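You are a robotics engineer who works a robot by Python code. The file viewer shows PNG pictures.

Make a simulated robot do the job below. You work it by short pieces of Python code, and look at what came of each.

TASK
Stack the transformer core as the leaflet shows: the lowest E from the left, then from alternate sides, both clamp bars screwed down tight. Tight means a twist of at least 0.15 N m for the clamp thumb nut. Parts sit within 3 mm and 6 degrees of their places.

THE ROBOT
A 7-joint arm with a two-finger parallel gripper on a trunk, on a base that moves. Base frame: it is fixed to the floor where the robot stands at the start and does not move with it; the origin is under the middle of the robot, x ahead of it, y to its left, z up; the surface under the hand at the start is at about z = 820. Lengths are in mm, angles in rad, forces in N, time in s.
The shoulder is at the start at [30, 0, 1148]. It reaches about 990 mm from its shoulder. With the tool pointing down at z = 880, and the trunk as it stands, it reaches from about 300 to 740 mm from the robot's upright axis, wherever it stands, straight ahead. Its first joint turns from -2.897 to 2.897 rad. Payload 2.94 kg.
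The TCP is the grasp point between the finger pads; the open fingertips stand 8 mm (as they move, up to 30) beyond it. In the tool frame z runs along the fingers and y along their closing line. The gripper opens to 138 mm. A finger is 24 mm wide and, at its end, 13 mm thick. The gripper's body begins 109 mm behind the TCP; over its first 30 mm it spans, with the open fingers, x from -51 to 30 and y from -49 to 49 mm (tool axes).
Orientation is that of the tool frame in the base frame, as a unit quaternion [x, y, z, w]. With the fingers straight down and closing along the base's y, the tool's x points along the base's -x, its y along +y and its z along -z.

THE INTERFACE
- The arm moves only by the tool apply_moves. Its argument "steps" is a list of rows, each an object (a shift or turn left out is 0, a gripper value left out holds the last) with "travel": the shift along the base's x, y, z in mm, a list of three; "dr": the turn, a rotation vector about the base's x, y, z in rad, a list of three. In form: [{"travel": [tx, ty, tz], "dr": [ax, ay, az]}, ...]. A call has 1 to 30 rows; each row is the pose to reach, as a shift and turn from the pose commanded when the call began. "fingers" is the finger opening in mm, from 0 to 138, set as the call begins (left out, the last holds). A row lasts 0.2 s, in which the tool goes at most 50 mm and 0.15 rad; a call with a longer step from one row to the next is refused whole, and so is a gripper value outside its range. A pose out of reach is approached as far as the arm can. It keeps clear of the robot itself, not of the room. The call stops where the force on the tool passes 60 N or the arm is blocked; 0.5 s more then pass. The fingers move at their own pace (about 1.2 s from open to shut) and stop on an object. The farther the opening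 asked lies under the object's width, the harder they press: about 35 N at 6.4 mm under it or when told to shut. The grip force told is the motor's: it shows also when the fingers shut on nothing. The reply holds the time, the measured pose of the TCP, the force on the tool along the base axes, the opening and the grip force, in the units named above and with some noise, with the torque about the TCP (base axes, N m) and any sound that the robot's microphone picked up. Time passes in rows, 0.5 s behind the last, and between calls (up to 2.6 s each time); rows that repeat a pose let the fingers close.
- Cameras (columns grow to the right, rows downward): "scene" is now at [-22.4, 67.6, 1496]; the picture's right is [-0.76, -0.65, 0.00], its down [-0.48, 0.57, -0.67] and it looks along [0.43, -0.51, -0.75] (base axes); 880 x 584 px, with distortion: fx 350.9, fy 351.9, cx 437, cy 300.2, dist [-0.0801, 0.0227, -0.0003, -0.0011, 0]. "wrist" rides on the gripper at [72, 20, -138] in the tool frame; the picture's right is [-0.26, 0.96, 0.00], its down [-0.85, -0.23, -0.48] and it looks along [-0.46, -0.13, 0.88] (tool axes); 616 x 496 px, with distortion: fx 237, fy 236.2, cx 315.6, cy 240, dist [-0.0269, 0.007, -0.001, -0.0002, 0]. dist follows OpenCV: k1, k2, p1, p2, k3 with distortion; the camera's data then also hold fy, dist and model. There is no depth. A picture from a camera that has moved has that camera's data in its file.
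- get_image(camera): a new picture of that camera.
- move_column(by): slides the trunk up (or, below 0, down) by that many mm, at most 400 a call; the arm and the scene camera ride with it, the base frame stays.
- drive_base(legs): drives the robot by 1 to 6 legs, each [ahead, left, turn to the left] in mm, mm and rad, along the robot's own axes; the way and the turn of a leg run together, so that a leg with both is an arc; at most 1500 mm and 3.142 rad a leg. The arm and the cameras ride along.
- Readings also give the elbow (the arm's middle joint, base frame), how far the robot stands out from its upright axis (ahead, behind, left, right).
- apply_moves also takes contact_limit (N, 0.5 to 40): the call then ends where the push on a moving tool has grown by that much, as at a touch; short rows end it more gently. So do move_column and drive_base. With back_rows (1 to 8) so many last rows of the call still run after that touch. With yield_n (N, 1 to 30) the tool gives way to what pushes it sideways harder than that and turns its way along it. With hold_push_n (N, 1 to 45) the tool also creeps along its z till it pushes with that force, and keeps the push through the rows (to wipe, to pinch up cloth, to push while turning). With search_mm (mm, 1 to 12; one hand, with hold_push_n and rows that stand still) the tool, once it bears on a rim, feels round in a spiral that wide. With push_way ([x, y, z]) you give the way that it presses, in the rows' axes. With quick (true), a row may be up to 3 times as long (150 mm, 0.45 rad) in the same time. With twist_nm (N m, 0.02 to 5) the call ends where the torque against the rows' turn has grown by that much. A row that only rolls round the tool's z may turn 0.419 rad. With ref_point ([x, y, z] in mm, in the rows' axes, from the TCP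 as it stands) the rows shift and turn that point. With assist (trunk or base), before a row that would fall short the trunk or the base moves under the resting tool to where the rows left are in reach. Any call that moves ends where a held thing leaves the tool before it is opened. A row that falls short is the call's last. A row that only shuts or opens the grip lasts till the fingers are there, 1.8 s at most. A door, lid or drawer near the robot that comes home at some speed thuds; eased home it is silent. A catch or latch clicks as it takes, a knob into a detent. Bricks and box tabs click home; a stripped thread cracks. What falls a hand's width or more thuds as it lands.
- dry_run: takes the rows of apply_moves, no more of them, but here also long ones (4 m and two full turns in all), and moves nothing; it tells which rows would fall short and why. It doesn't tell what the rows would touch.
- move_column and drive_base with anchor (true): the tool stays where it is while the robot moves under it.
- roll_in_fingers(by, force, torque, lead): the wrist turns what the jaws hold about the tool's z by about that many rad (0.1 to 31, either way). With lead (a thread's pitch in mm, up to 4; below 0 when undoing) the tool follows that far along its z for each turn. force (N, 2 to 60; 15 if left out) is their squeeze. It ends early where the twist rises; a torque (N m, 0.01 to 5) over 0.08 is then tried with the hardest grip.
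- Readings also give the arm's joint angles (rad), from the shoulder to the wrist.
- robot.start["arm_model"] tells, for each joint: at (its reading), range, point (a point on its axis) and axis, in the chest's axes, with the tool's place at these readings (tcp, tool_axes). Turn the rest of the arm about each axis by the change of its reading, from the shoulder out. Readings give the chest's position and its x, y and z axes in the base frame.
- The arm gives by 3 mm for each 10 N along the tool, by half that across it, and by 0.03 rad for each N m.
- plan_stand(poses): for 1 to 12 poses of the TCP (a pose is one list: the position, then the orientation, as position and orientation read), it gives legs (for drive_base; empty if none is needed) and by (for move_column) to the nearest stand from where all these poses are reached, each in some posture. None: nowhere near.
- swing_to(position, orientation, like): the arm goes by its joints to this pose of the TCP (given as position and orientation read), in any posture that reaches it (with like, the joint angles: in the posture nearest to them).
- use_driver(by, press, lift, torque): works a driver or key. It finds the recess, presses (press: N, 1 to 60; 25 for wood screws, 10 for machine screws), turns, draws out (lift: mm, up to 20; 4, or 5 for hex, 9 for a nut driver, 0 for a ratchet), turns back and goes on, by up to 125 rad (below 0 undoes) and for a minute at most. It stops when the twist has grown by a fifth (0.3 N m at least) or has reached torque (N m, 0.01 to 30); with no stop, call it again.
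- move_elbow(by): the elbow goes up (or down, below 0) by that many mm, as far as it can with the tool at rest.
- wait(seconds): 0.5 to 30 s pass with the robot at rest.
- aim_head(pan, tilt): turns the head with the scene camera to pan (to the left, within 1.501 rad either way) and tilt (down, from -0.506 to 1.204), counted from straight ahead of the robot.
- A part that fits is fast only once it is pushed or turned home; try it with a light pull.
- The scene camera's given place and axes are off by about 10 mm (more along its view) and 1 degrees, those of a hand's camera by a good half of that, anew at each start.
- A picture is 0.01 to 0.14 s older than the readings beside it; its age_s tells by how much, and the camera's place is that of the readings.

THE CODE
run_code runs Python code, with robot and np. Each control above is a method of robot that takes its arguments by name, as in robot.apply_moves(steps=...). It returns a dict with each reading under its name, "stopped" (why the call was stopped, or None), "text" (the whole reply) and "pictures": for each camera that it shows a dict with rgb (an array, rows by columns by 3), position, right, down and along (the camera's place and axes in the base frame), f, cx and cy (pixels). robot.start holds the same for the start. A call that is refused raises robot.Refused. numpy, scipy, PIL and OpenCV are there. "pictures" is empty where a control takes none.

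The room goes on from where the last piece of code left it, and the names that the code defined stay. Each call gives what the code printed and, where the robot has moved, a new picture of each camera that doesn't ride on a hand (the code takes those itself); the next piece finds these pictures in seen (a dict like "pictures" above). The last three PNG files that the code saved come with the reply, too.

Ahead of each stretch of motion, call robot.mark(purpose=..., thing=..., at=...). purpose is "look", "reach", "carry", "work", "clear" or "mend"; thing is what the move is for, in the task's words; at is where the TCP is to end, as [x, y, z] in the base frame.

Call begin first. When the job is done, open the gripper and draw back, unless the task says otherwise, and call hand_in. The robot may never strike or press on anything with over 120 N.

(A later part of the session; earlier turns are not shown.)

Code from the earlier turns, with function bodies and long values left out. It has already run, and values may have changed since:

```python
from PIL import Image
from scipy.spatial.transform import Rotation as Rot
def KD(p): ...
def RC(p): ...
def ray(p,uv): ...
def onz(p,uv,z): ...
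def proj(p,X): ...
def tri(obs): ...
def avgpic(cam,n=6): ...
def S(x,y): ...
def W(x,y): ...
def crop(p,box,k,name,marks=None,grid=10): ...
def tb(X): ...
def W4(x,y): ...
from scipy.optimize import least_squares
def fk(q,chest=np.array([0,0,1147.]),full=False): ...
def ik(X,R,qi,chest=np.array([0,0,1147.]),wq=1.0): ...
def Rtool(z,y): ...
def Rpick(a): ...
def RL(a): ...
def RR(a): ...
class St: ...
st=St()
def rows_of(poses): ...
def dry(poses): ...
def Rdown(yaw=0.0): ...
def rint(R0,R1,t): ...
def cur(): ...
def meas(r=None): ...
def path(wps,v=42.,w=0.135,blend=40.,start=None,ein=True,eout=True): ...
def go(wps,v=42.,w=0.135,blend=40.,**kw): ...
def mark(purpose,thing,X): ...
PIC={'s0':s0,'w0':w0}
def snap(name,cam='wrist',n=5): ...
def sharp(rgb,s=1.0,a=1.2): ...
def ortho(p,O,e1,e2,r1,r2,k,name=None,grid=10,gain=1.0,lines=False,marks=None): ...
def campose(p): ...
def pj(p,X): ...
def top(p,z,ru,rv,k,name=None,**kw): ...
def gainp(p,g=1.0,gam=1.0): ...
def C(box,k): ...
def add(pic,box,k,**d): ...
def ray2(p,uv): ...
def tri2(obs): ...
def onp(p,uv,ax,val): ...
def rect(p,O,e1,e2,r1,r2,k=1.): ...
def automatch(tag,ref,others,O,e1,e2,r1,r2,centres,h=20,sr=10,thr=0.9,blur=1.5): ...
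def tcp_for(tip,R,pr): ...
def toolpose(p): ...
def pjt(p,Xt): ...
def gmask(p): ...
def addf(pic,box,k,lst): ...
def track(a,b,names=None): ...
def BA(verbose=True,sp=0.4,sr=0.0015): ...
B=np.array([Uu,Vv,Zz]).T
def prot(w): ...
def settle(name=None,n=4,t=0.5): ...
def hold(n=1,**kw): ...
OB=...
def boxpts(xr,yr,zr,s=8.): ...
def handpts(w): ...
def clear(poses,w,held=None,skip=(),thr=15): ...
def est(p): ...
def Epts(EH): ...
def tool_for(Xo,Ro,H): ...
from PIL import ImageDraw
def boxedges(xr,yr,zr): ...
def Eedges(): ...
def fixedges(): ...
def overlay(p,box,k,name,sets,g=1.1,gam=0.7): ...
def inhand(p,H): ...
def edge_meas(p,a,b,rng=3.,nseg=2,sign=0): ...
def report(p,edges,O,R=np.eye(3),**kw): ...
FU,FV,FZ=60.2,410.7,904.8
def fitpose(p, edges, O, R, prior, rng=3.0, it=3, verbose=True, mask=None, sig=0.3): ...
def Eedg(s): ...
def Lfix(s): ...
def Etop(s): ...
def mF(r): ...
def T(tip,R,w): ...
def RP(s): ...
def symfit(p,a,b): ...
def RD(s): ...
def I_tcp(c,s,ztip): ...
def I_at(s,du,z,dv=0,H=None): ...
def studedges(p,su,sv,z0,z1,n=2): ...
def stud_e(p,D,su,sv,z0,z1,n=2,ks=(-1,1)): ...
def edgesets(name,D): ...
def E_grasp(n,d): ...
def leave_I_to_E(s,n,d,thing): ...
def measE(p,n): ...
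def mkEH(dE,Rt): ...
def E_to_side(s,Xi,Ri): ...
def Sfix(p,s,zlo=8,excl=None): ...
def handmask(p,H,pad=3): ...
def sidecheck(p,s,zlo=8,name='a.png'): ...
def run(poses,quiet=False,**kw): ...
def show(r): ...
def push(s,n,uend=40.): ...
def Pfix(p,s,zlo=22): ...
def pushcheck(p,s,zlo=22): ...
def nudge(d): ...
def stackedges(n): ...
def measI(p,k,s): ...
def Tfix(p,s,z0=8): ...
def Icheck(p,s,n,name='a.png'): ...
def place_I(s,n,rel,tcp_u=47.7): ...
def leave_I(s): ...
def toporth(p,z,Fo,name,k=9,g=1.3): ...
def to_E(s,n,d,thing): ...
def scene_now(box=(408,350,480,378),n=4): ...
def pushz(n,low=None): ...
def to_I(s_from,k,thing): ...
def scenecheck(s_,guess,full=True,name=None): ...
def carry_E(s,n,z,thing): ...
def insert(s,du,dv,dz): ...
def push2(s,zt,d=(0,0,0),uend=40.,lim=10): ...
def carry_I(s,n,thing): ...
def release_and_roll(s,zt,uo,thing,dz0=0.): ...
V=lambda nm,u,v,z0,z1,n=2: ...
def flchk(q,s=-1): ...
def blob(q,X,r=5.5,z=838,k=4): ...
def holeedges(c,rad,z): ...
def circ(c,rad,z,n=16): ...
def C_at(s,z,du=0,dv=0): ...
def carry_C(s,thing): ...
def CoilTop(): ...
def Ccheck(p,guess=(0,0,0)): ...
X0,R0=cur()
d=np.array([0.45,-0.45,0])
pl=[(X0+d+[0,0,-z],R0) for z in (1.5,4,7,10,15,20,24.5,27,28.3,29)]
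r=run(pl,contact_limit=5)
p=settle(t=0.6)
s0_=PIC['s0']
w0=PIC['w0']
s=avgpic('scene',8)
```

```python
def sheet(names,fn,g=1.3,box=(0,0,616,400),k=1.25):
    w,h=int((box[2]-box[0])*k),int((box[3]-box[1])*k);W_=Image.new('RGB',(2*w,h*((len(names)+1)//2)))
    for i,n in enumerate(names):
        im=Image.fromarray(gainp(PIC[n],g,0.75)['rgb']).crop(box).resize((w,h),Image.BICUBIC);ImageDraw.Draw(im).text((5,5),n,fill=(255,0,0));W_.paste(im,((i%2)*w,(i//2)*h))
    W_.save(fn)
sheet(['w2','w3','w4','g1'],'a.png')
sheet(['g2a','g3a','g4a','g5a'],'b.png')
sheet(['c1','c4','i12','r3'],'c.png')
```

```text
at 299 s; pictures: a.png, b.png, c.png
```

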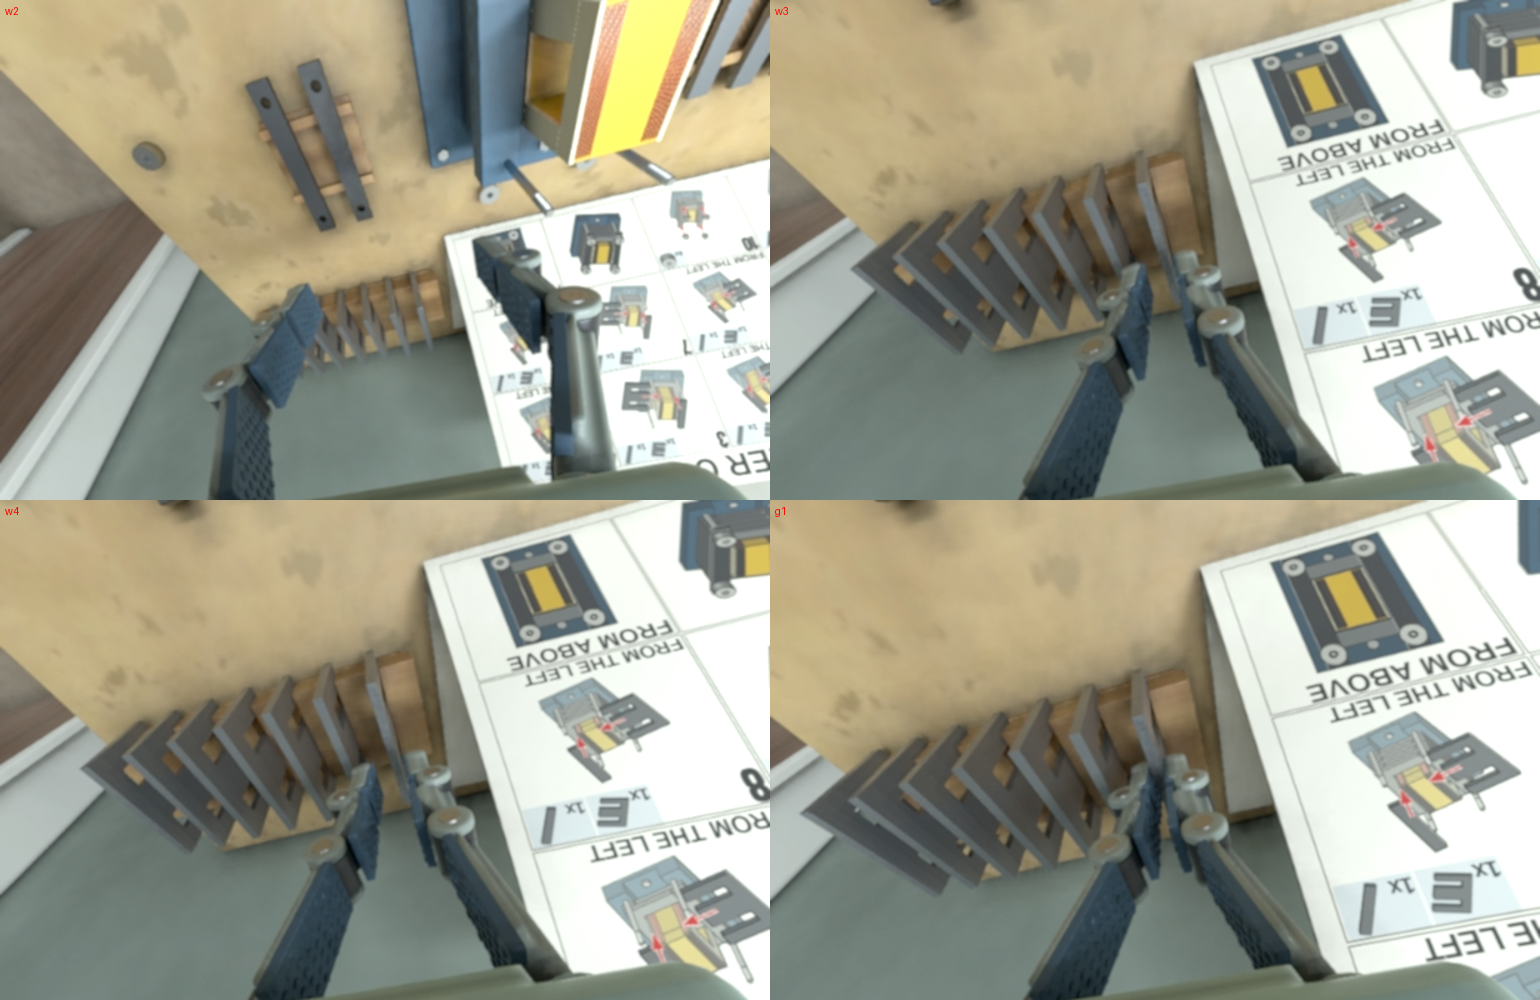

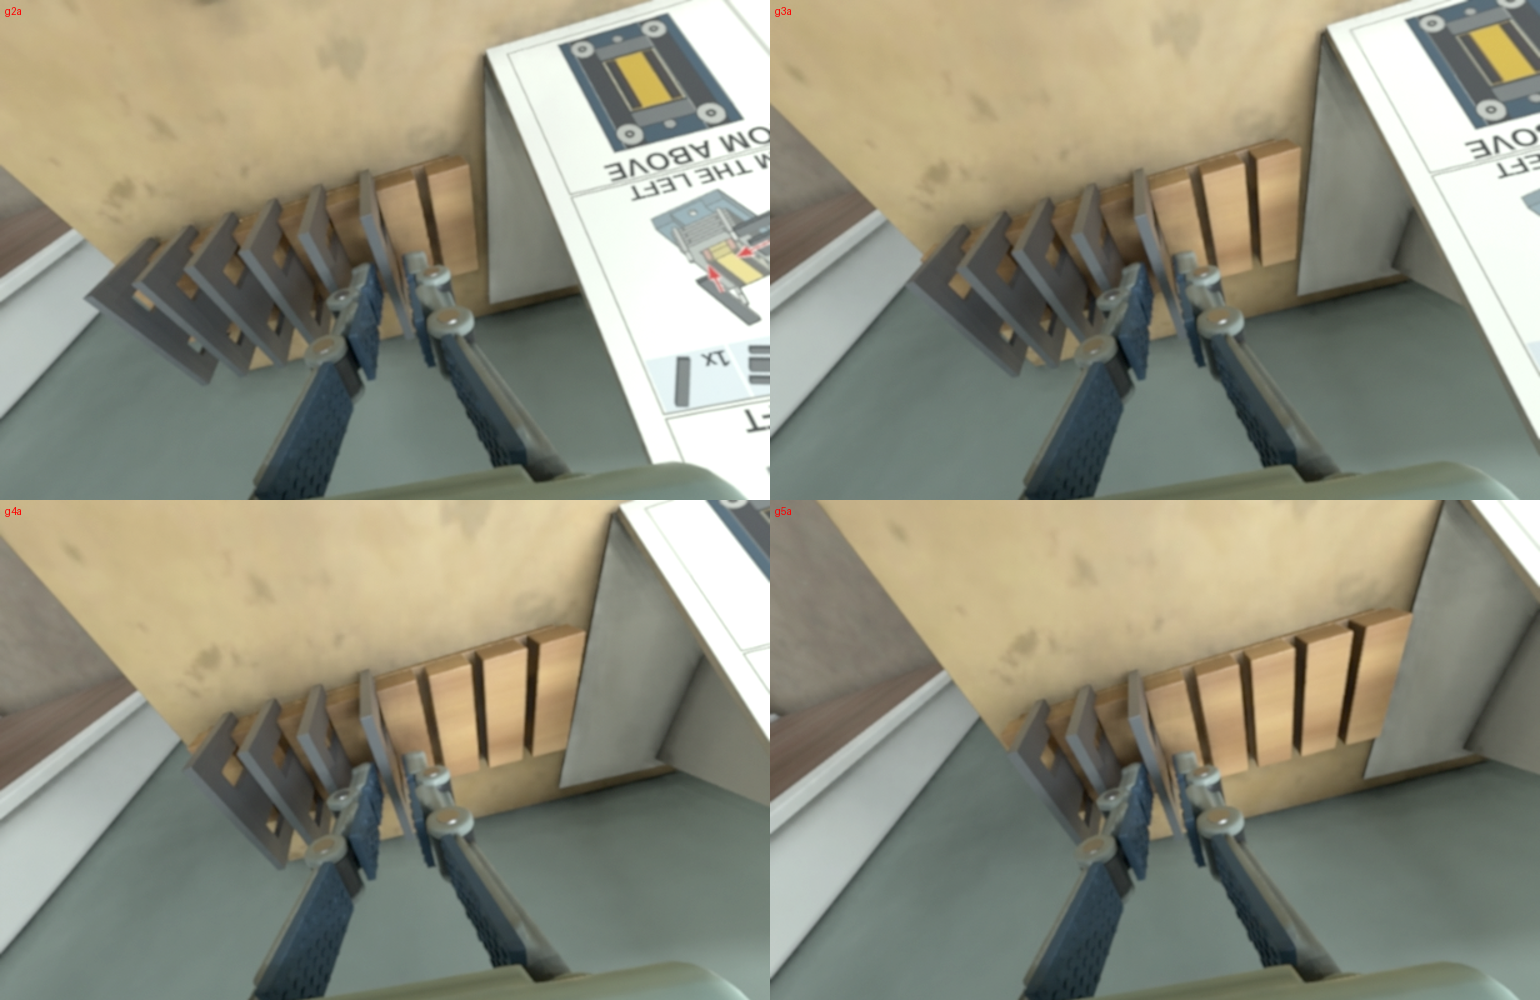

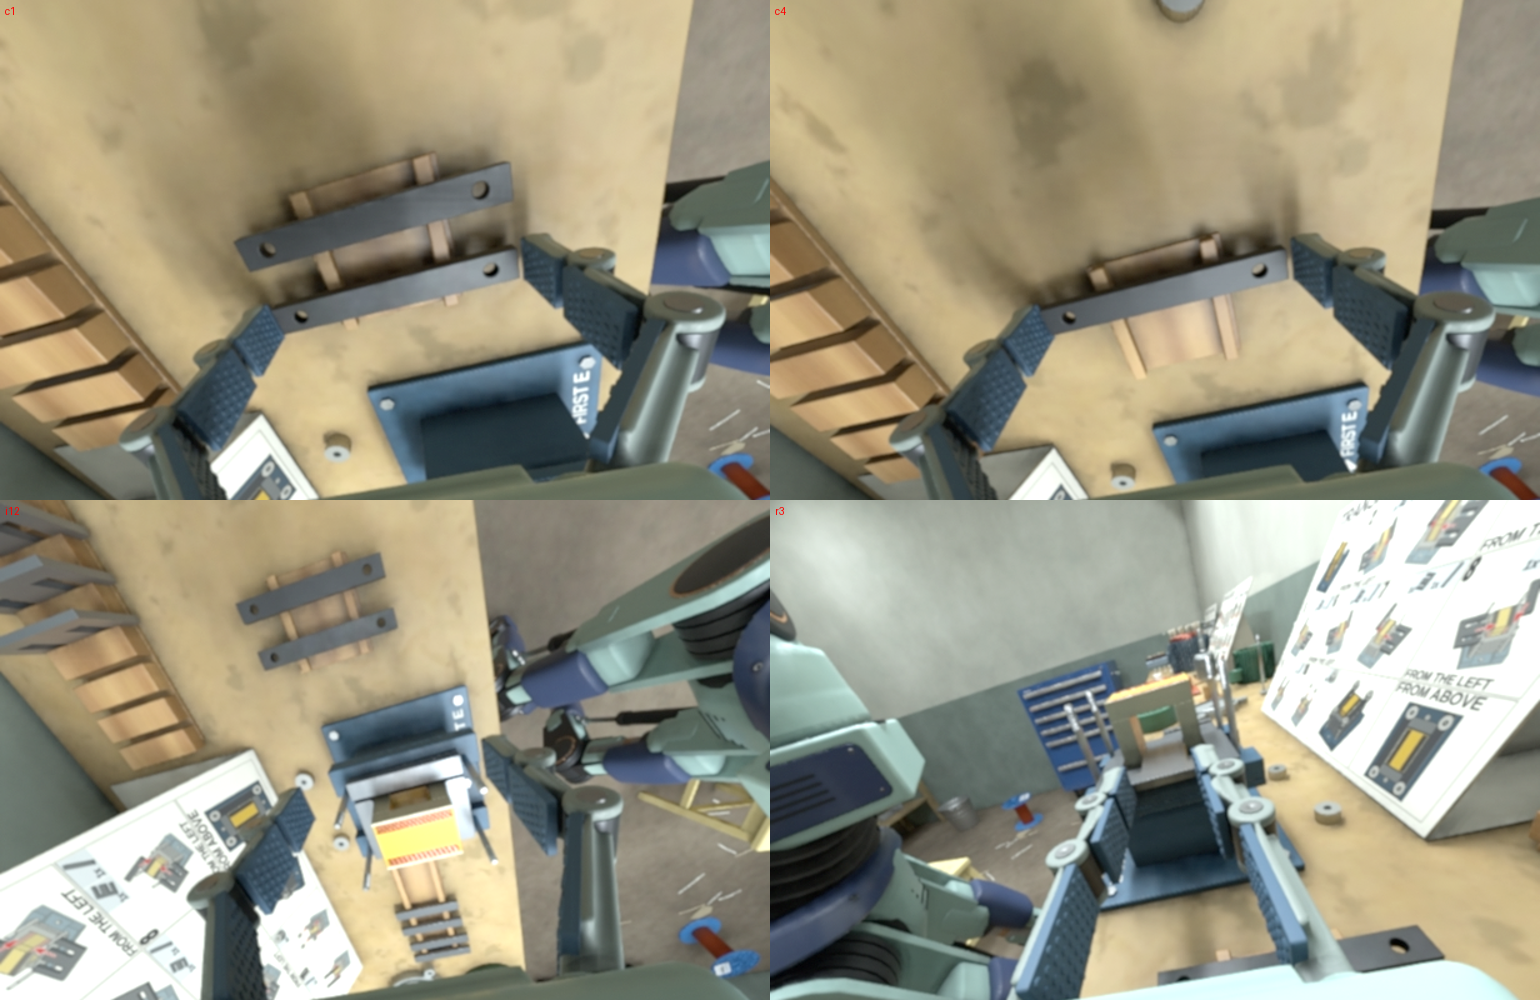

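```python
robot.mark(purpose='look',thing='fourth clamp thumb nut',at=[float(a) for a in st.X])
r=robot.aim_head(pan=0.25,tilt=0.62);print(r['text'][:300])
sL=avgpic('scene',8);PIC['sL']=sL
Image.fromarray(gainp(sL,1.1,0.8)['rgb']).resize((1540,1022),Image.BICUBIC).save('a.png')
ortho(gainp(sL,1.1,0.8),[0,0,826],[1,0,0],[0,1,0],(-1400,-300),(280,790),1.4,'b.png',grid=100)
```

```text
clock: 300.8
position: [272.9, -320.7, 954.9]
orientation: [-0.446, 0.895, -0.001, -0.001]
wrist_force: [-0.5, -0.6, 2.3]
torque: [0.01, -0.04, -0.01]
opening: 132.1
gripper_force: 34.5
joint angles: [1.388, 0.384, 0.534, 2.114, -0.298, 0.712, -1.581]
elbow: [79.2, -156.2, 1470.1]
trunk travel left
at 301 s; pictures: scene, a.png, b.png
```

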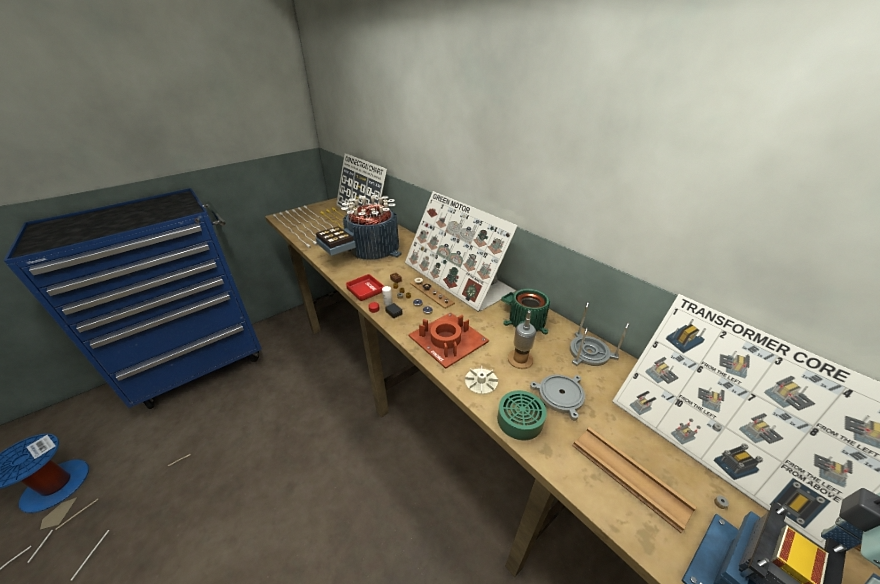

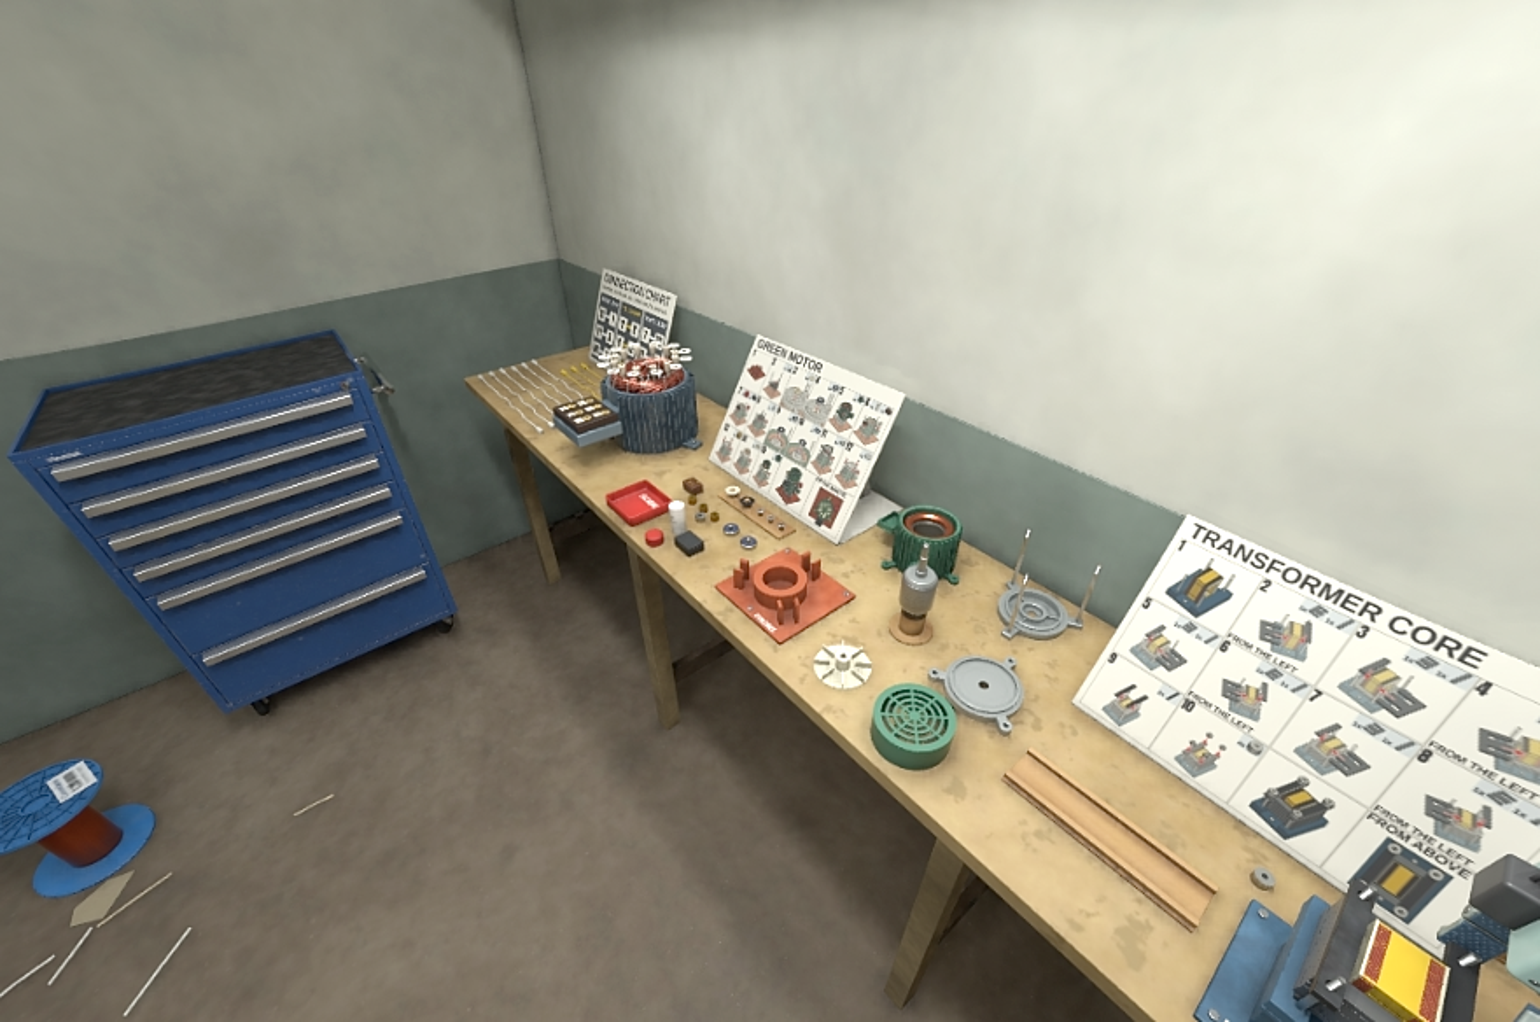

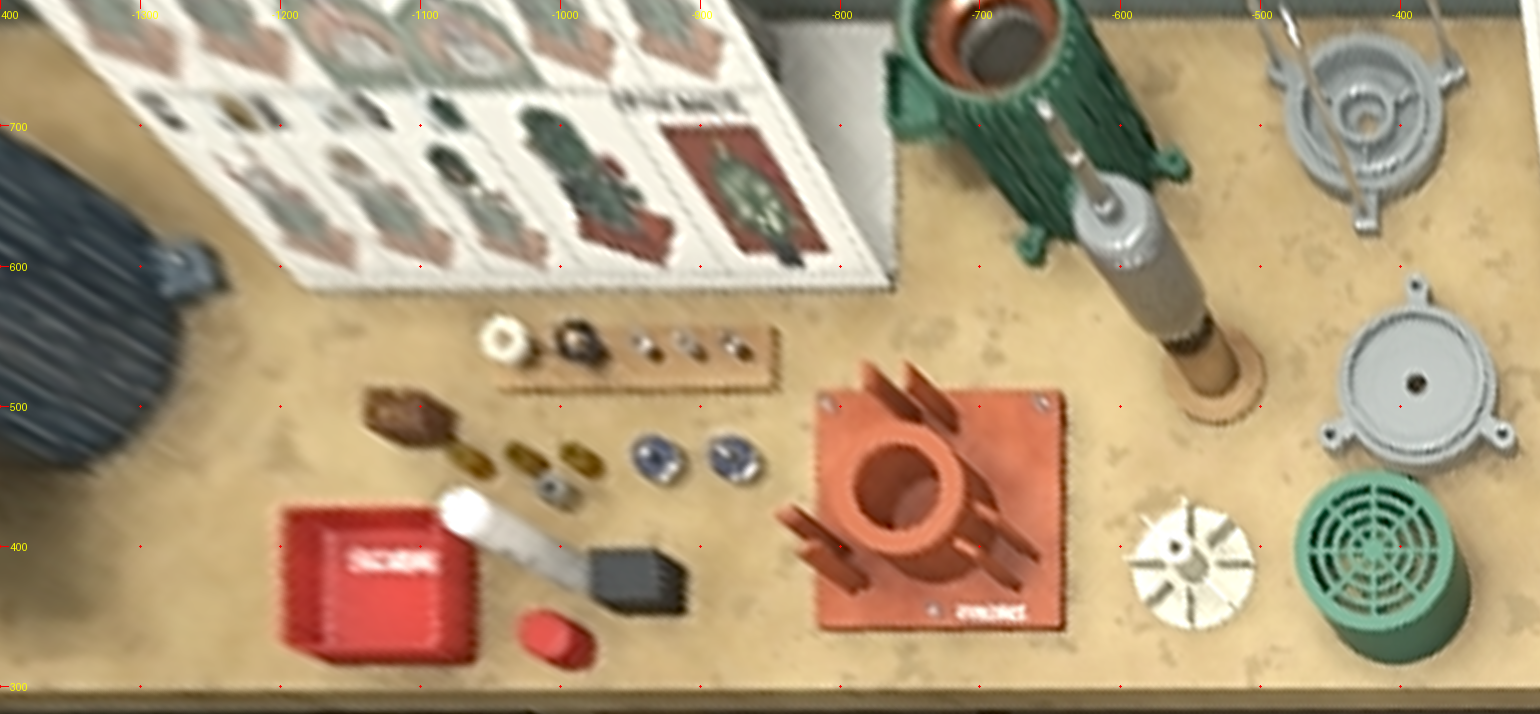

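```python
sL=avgpic('scene',24);PIC['sL']=sL
crop(gainp(sL,1.1,0.8),(360,262,460,332),12,'a.png')
crop(gainp(sL,1.1,0.8),(400,185,525,315),9,'b.png')
crop(gainp(sL,1.1,0.8),(660,400,760,520),8,'c.png')
print(onp(sL,(400.5,295.5),2,832),onp(sL,(721,500.5),2,832))
```

```text
[-990.48  434.66  832.  ] [-16.12 521.6  832.  ]
at 301 s; pictures: a.png, b.png, c.png
```

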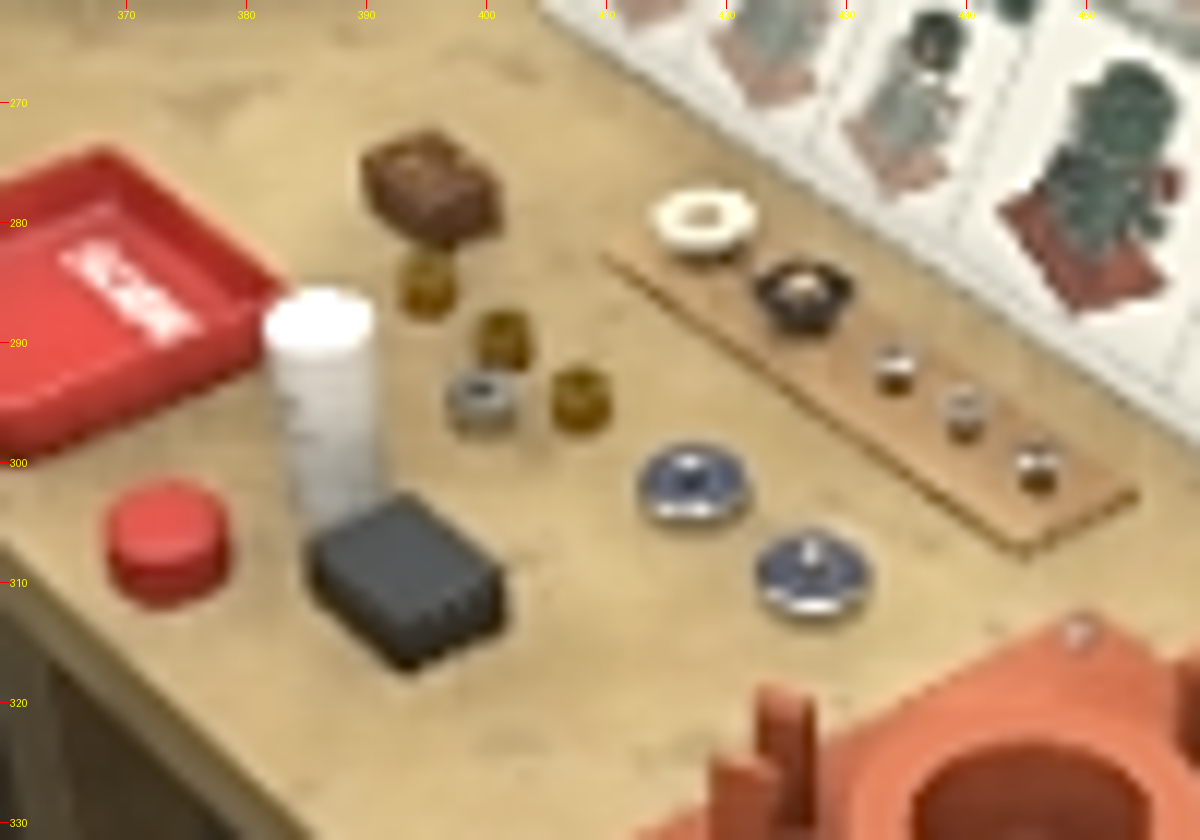

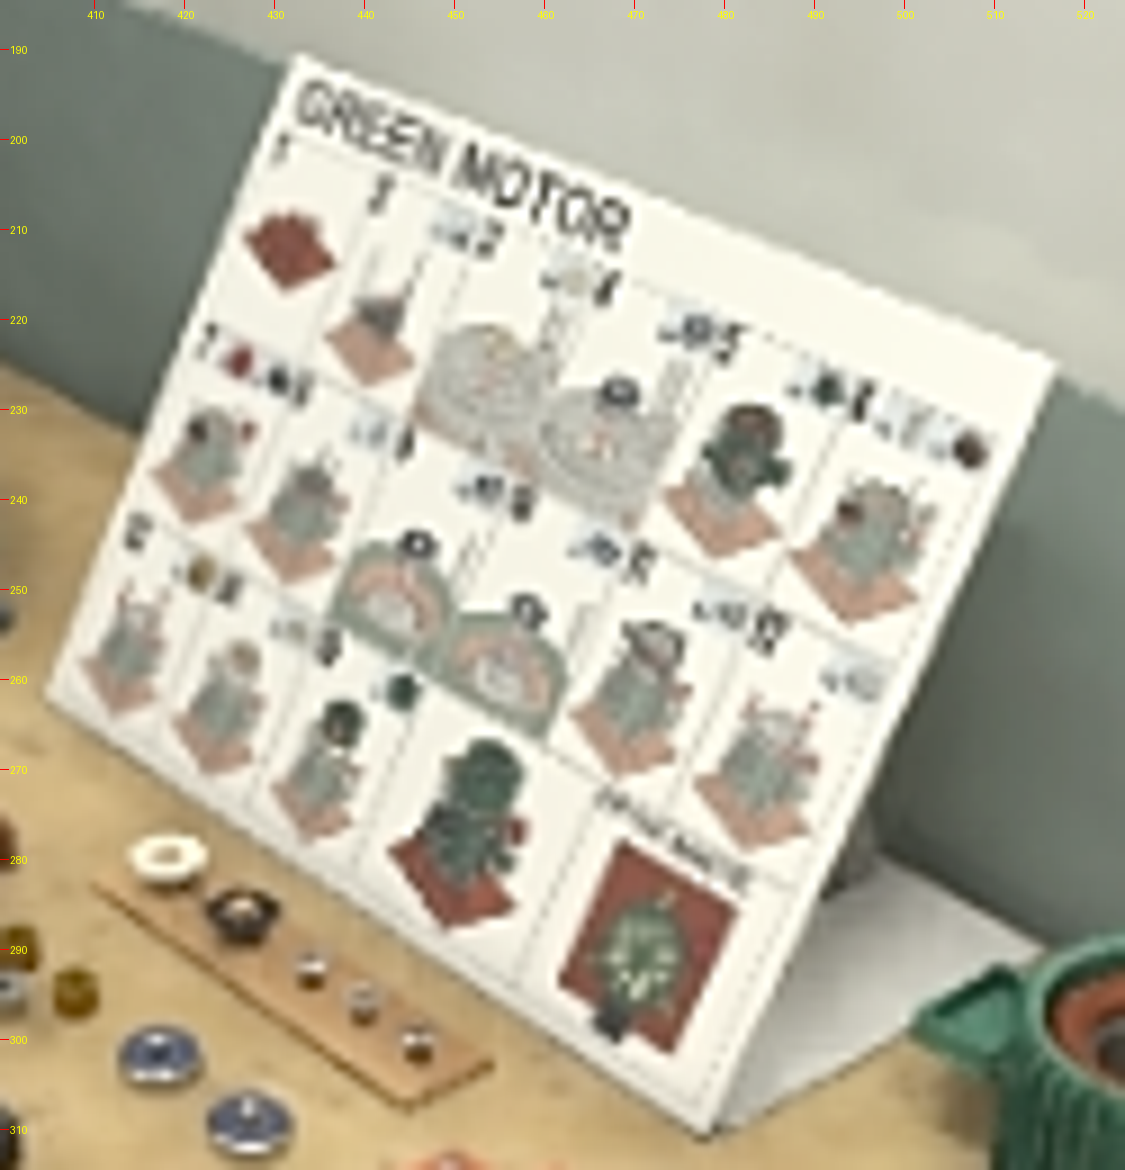

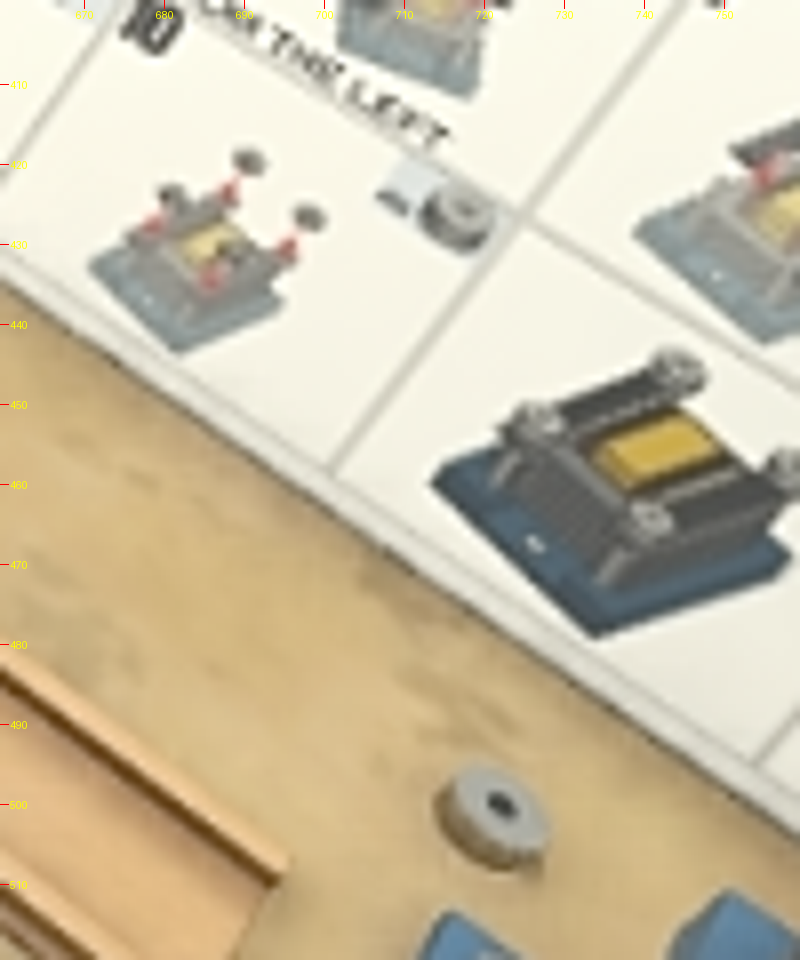

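```python
am=robot.start['arm_model']
print(am if not isinstance(am,dict) else {k:v for k,v in am.items()})
print(st.last['text'])
ims=[]
for k,c in [('c1',(81.4,531)),('c2',(81.4,531)),('c5',(81.4,531)),('r3',(81.4,531)),('c2',(-14.9,520.4)),('c5',(-14.9,520.4)),('r3',(-14.9,520.4)),('w2',(366.3,409)),('i15',(366.3,409))]:
    q=PIC[k];uv=pj(q,np.r_[c,826])[0];b=(int(uv[0])-20,int(uv[1])-20,int(uv[0])+20,int(uv[1])+20)
    E=np.concatenate([circ(c,10,832,24),circ(c,10,820,24)])
    ims.append(overlay(q,b,10,'tmp.png',[(E,(0,255,0))]))
W_=Image.new('RGB',(1200,1200))
for i,im in enumerate(ims): W_.paste(im,((i%3)*400,(i//3)*400))
W_.save('a.png')
```

```text
{'at': [-0.15149, -0.41731, -0.97337, 1.7544, -0.34418, 1.62909, -0.79988], 'range': [[-2.86234, 2.86234], [-1.46608, 2.05949], [-2.56563, 2.56563], [0.03491, 2.56563], [-2.86234, 2.86234], [-2.00713, 2.00713], [-3.00197, 3.00197]], 'point': [[30.0, 0.0, -140.0], [30.0, 0.0, 0.0], [-13.3, -6.6, 98.7], [-92.6, -47.3, 336.9], [-24.2, -134.2, 375.5], [141.4, -304.6, 389.1], [141.2, -304.7, 319.1]], 'axis': [[0.0, 0.0, -1.0], [-0.1509, 0.9885, 0.0], [-0.4006, -0.0612, 0.9142], [0.6623, 0.6701, 0.3351], [0.6957, -0.7161, 0.0572], [0.7173, 0.6967, -0.0019], [-0.0021, -0.0006, -1.0]], 'slides': [False, False, False, False, False, False, False], 'tcp': [140.8, -304.8, 117.1], 'tool_axes': [[-1.0, 0.0001, 0.0021], [0.0001, 1.0, -0.0006], [-0.0021, -0.0006, -1.0]]}
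clock: 299.0
position: [272.9, -320.7, 954.9]
orientation: [-0.446, 0.895, -0.001, -0.001]
wrist_force: [0.7, 0.2, 3.2]
mean force: [-0.22, 0.1, 2.7]
torque: [-0.01, -0.02, 0.0]
opening: 132.1
gripper_force: 34.6
joint angles: [1.386, 0.384, 0.534, 2.114, -0.298, 0.712, -1.581]
elbow: [79.2, -156.2, 1470.1]
trunk travel left (down, up): [-368.0, 86.0]
robot x, y, heading: [1.5, -1.5, 0.004]
stands out: [348.0, 283.0, 283.0, 387.0]
chest position: [-0.5, -0.0, 1147.2]
chest axes: [[1.0, 0.0, 0.0001], [0.0, 1.0, -0.0001], [-0.0001, 0.0001, 1.0]]
head pan, tilt: [-0.864, 0.841]
at 301 s; pictures: tmp.png, a.png
```

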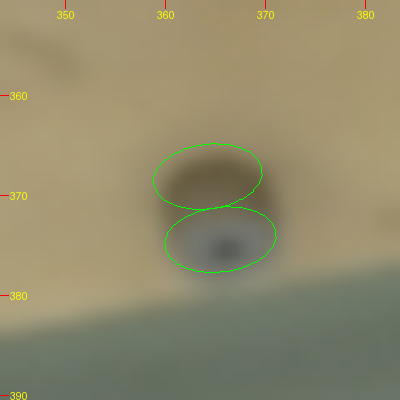

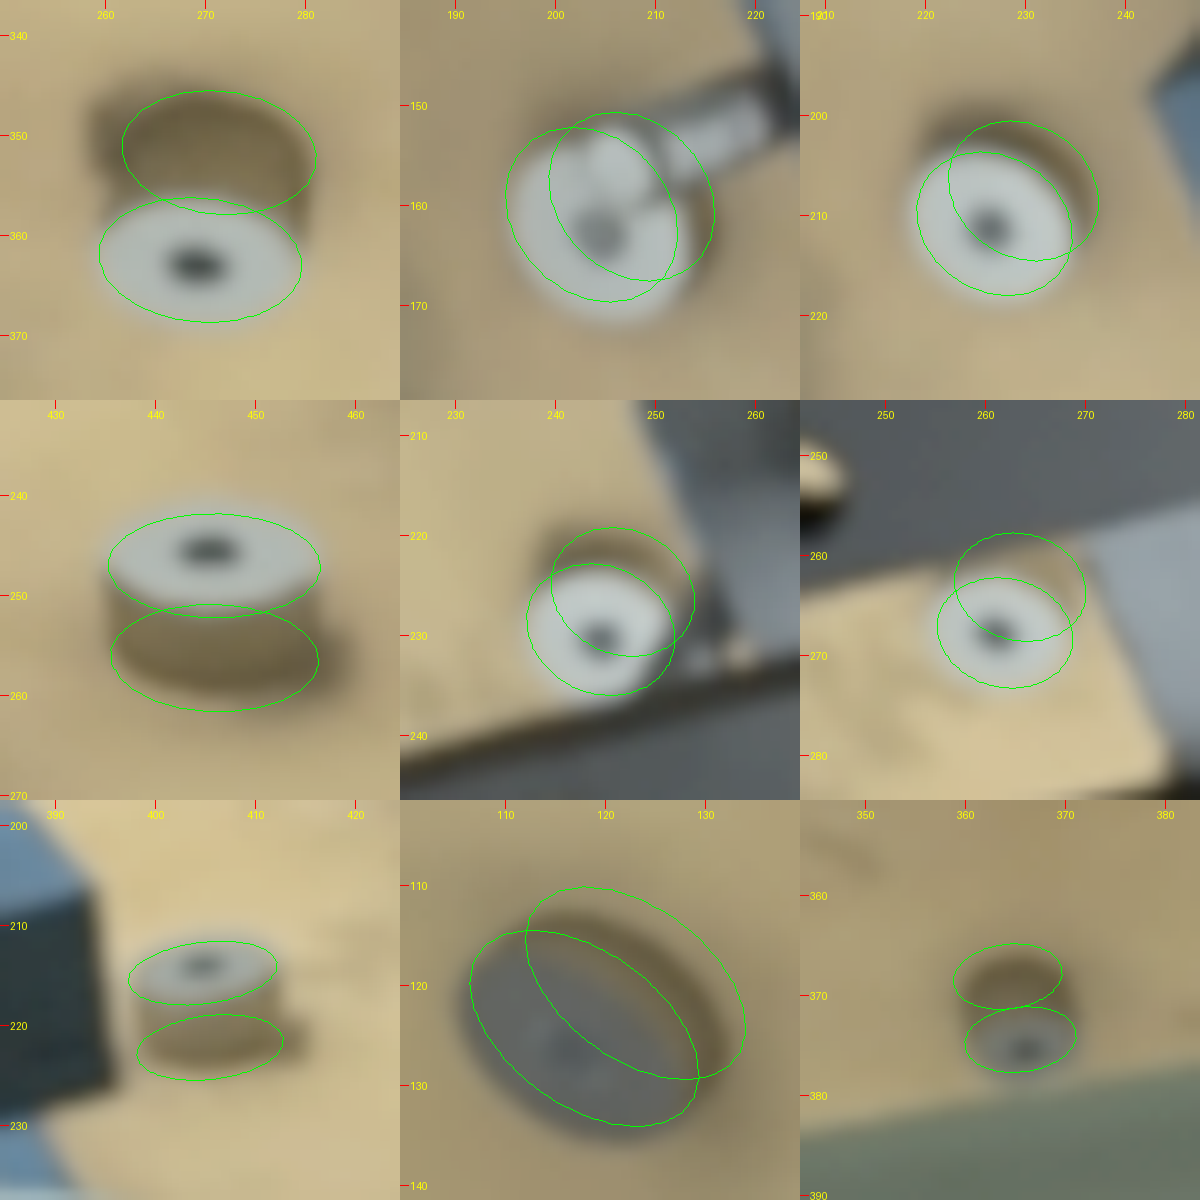

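```python
OB['stack']=((FU-41,FU+41),(FV-49,FV+49),(900,FZ+42))
OB['barL']=((FU-41,FU-23),(FV-67,FV+67),(FZ+42,FZ+50));OB['barR']=((FU+23,FU+41),(FV-67,FV+67),(FZ+42,FZ+50))
OB['coil']=((FU-23,FU+23),(FV-31,FV+31),(886,FZ+59));OB['shelf']=((FU-50,FU+50),(FV-66,FV+66),(880,FZ))
for su in(-1,1):
  for sv in(-1,1): OB['stud%+d%+d'%(su,sv)]=((FU+32*su-3,FU+32*su+3),(FV+51.7*sv-3,FV+51.7*sv+3),(901,FZ+65))
OB['rack']=((150,400),(612,709),(820,860));OB['Irest']=((-285,-35),(400,470),(820,833));OB['Crest']=((188,272),(410,482),(820,833))
NUT={'C':np.array([81.2,531.0]),'B':np.array([-15.3,520.6]),'R':np.array([367.5,410.0])}
X0,R0=cur();Xg=np.r_[NUT['C'],824+prot(20)]
pl1=[(X0+[0,0,0.8],R0)]+path([(X0+[0,0,30],R0,12),(X0+[-1,14,52],R0)],v=30,eout=False,start=(X0+[0,0,0.8],R0))
clear(pl1,138,thr=15)
pl2=path([(np.r_[Xg[0],Xg[1]+3,1018],R0,45),(Xg+[0,2,70],R0,20),(Xg+[0,0,26],R0)],v=36,start=pl1[-1])+[(Xg+[0,0,dz],R0) for dz in (14,4,0)]
for X,R in pl1+pl2: print(X.round(1))
sv_=(st.X.copy(),st.R.copy());st.X=B@pl1[-1][0]
clear(pl2,34,thr=20);clear(pl2[:3],100,thr=20);clear(pl2[:5],60,thr=20)
st.X,st.R=sv_
```

```text
clear: {'stud+1-1': (13.7, 2, 'hand'), 'stud+1+1': (14.0, 1, 'hand'), 'barR': (1.7, 1, 'hand')} 4 rows
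[ 91.4 410.4 955.4]
[ 91.4 410.4 965.3]
[ 91.3 412.2 985. ]
[  90.4  424.4 1006.6]
[  89.3  437.6 1008. ]
[  87.1  464.1 1010.7]
[  84.3  497.2 1013.7]
[  81.8  526.5 1001.2]
[ 81.2 533.5 969.1]
[ 81.2 533.1 935.8]
[ 81.2 532.2 905.7]
[ 81.2 531.4 886.8]
[ 81.2 531.  879. ]
[ 81.2 531.  867. ]
[ 81.2 531.  857. ]
[ 81.2 531.  853. ]
clear: {'table': (3.2, 11, 'hand'), 'plate': (10.0, 11, 'hand'), 'ped': (15.0, 8, 'hand'), 'shelf': (9.9, 11, 'hand'), 'coil': (13.6, 0, 'hand'), 'stud-1+1': (15.6, 10, 'hand'), 'stud+1+1': (7.6, 0, 'hand'), 'barL': (8.0, 11, 'hand'), 'barR': (8.0, 11, 'hand'), 'leaflet': (10.4, 11, 'hand')} 12 rows
clear: {'stud+1-1': (15.7, 0, 'hand')} 3 rows
clear: {'coil': (14.1, 0, 'hand'), 'stud+1+1': (8.1, 0, 'hand'), 'barR': (9.4, 4, 'hand')} 5 rows
at 301 s; pictures: none, as the robot has not moved
```

```python
robot.mark(purpose='look',thing='transformer core',at=[float(a) for a in st.X])
robot.aim_head(pan=-0.45,tilt=0.8)
pl1=[(X0+[0,0,0.8],R0)]+path([(X0+[0,0,32],R0,12),(X0+[-1,12,57],R0)],v=32,eout=False,start=(X0+[0,0,0.8],R0))
pl2=path([(np.r_[Xg[0],Xg[1]+3,1022],R0,45),(Xg+[0,2,70],R0,20),(Xg+[0,0,26],R0)],v=36,start=pl1[-1])+[(Xg+[0,0,dz],R0) for dz in (14,5,1.5)]
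mark('clear','right clamp bar',pl1[-1][0])
r=run(pl1,fingers=138,quiet=True)
mark('reach','clamp thumb nut 1',Xg)
if not r['stopped']: r=run(pl2,fingers=33)
print(r['stopped'])
p=settle();PIC['n1a']=p
def Nedges(): return holeedges((0,0),10.0,0)+[(e[0]+'i',)+e[1:3]+({'n':1,'w':1.},) for e in holeedges((0,0),2.7,0)]
def ringpts(p,c,rad,z,N=24,rng=1.5):
    out=[]
    for a in np.linspace(0,2*np.pi,N,endpoint=False):
        t=np.array([-np.sin(a),np.cos(a),0]);P=np.array([c[0]+rad*np.cos(a),c[1]+rad*np.sin(a),z])
        for m in edge_meas(p,P-t*rad*0.13,P+t*rad*0.13,rng=rng,nseg=1):
            if m['g']>4: out.append((a,onp(p,m['uv'],2,z)[:2],m['g']))
    return out
def fitring(p,c,rad,z,sel=None,it=3,rng=2.):
    c=np.array(c[:2],float);rr=rad
    for k in range(it):
        o=[q for q in ringpts(p,c,rr,z,rng=rng if k==0 else 1.3) if sel is None or sel(q[0])];P=np.array([q[1] for q in o])
        s=least_squares(lambda x:np.r_[(np.linalg.norm(P-x[:2],axis=1)-x[2])/0.2,(x[2]-rad)/0.5],np.r_[c,rr],loss='soft_l1');c,rr=s.x[:2],s.x[2]
    return c,rr,len(P),np.sqrt((s.fun[:-1]**2).mean())*0.2
Xt,Rt=toolpose(p)
a=fitring(p,NUT['C'],10,832,rng=3);b=fitring(p,a[0],2.7,832,rng=1.5);print(a,b)
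print('in hand',Rt.T@(np.r_[b[0],832]-Xt))
overlay(p,(250,170,380,300),8,'a.png',[(circ(a[0],a[1],832,32),(0,255,0)),(circ(b[0],b[1],832),(255,0,0))])
```

```text
t 306.5 X [ 82.23 531.06 853.5 ] dX [ 1.03  0.06 -1.04] dR [0.005, 0.002, 0.0] F [-0.04 -0.28  0.4 ] T [ 0.03 -0.   -0.01] open 33.3 grip 0.1 
None
None tool [ 82.37 531.12 853.96] tool-cmd [ 1.17  0.12 -0.58] rot mrad [3.13 2.75 0.39] read-cmd [ 1.09 -0.02 -1.14] F [-0.48 -0.86  0.3 ] T [-0.04 -0.02 -0.03] open 33.3 grip 0.1
(array([ 81.92, 530.75]), np.float64(10.301088776449667), 24, np.float64(0.06698222687045764)) (array([ 81.83, 530.84]), np.float64(2.876440865025945), 24, np.float64(0.040656871672553316))
in hand [-0.48  0.34 21.96]
at 307 s; pictures: scene, a.png
```

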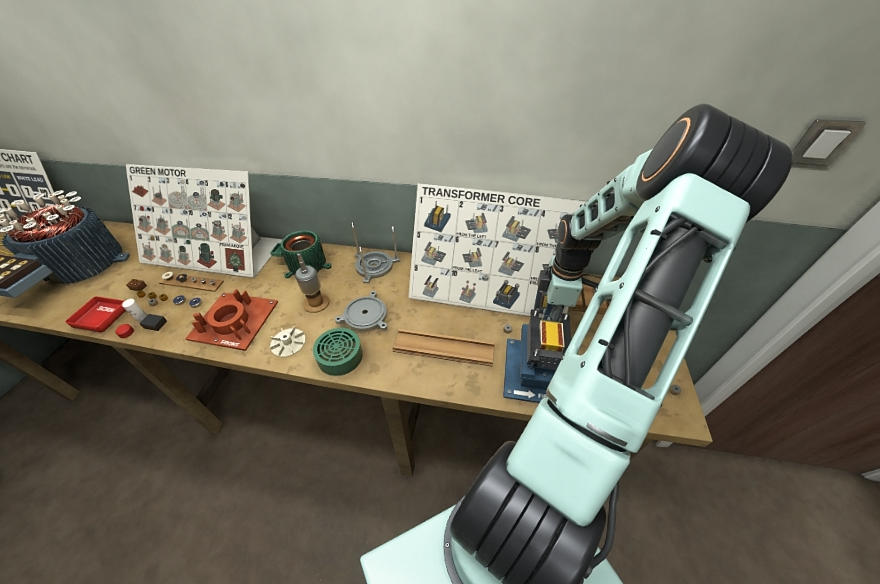

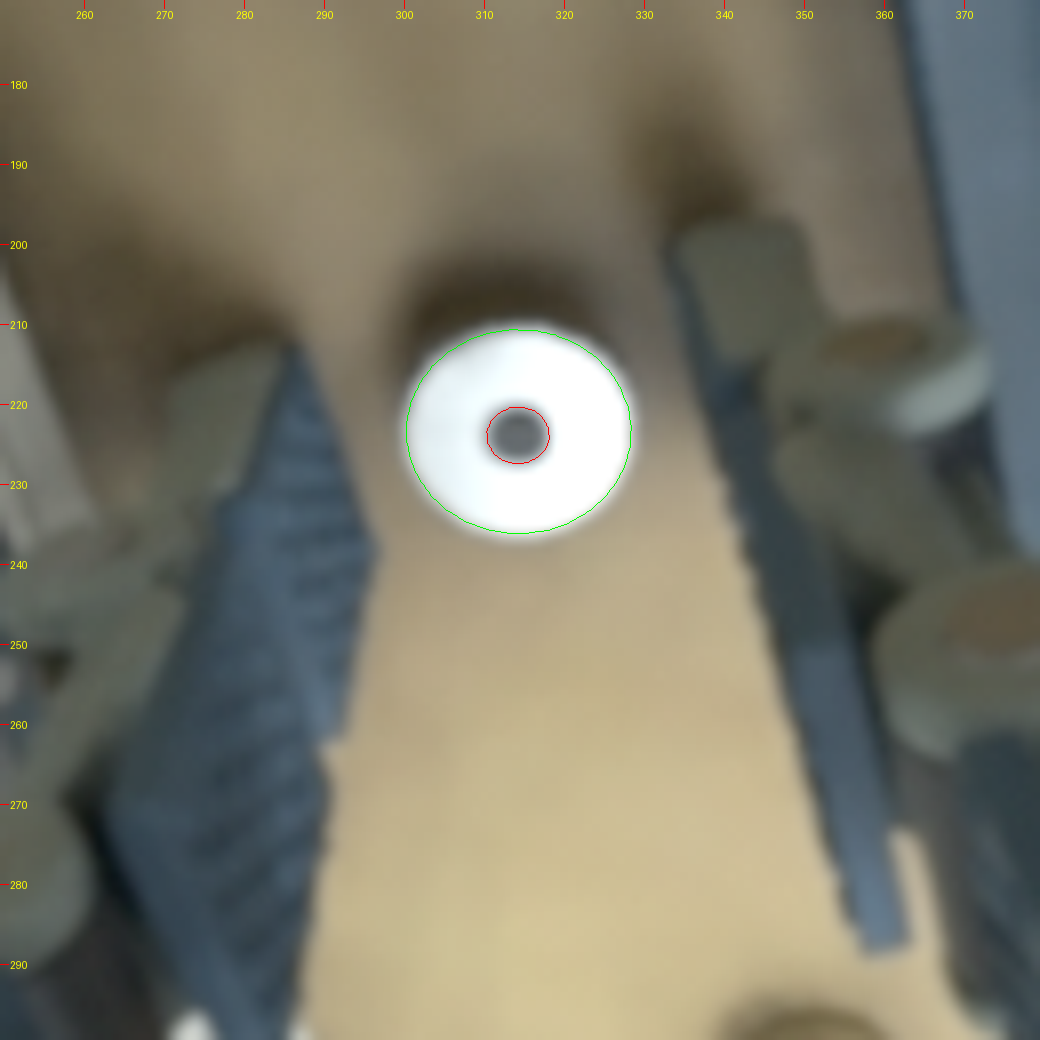

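```python
r=hold(1,fingers=13);print(r['opening'],r['gripper_force'],r['joint angles'])
assert abs(r['opening']-20)<2
NH=np.array([-0.48,0.0,21.96])   # nut top centre in the tool frame
def Rphi(deg): return Rot.from_rotvec([0,0,np.radians(deg)]).as_matrix()@RD(1)
def stud(su,sv): return np.array([FU+32*su,FV+51.8*sv,FZ+64.5])
def nut_tcp(S,gap,R): return S+[0,0,gap+12]-R@NH
X0,R0=cur();Rq=Rphi(72);S=stud(1,1);Xq=nut_tcp(S,3.5,Rq)
pl=path([(X0+[0,0,70],R0,30),(np.r_[X0[0]+3,X0[1]-8,1028],Rphi(45),35),(np.r_[Xq[:2],1028],Rq,18),(Xq,Rq)],v=36);pl=pl[:-1]+[((pl[-2][0]+3*pl[-1][0])/4,Rq),pl[-1]]
clear(pl[1:],20,NH+boxpts((-10,10),(-10,10),(0,12)),thr=18)
dry(pl)
```

```text
t 308.1 X [ 82.29 530.98 853.3 ] dX [ 1.09 -0.02 -1.24] dR [0.005, 0.002, 0.0] F [-0.21  0.06  0.22] T [-0.   -0.01  0.01] open 19.6 grip 34.7 
19.6 34.7 [1.147, 0.817, 0.414, 1.714, -0.464, 0.707, -1.415]
clear: {'coil': (15.6, 13, 'held'), 'stud+1+1': (3.0, 13, 'held'), 'barR': (8.3, 0, 'hand')} 14 rows
every row is in reach
at 308 s; pictures: scene
```

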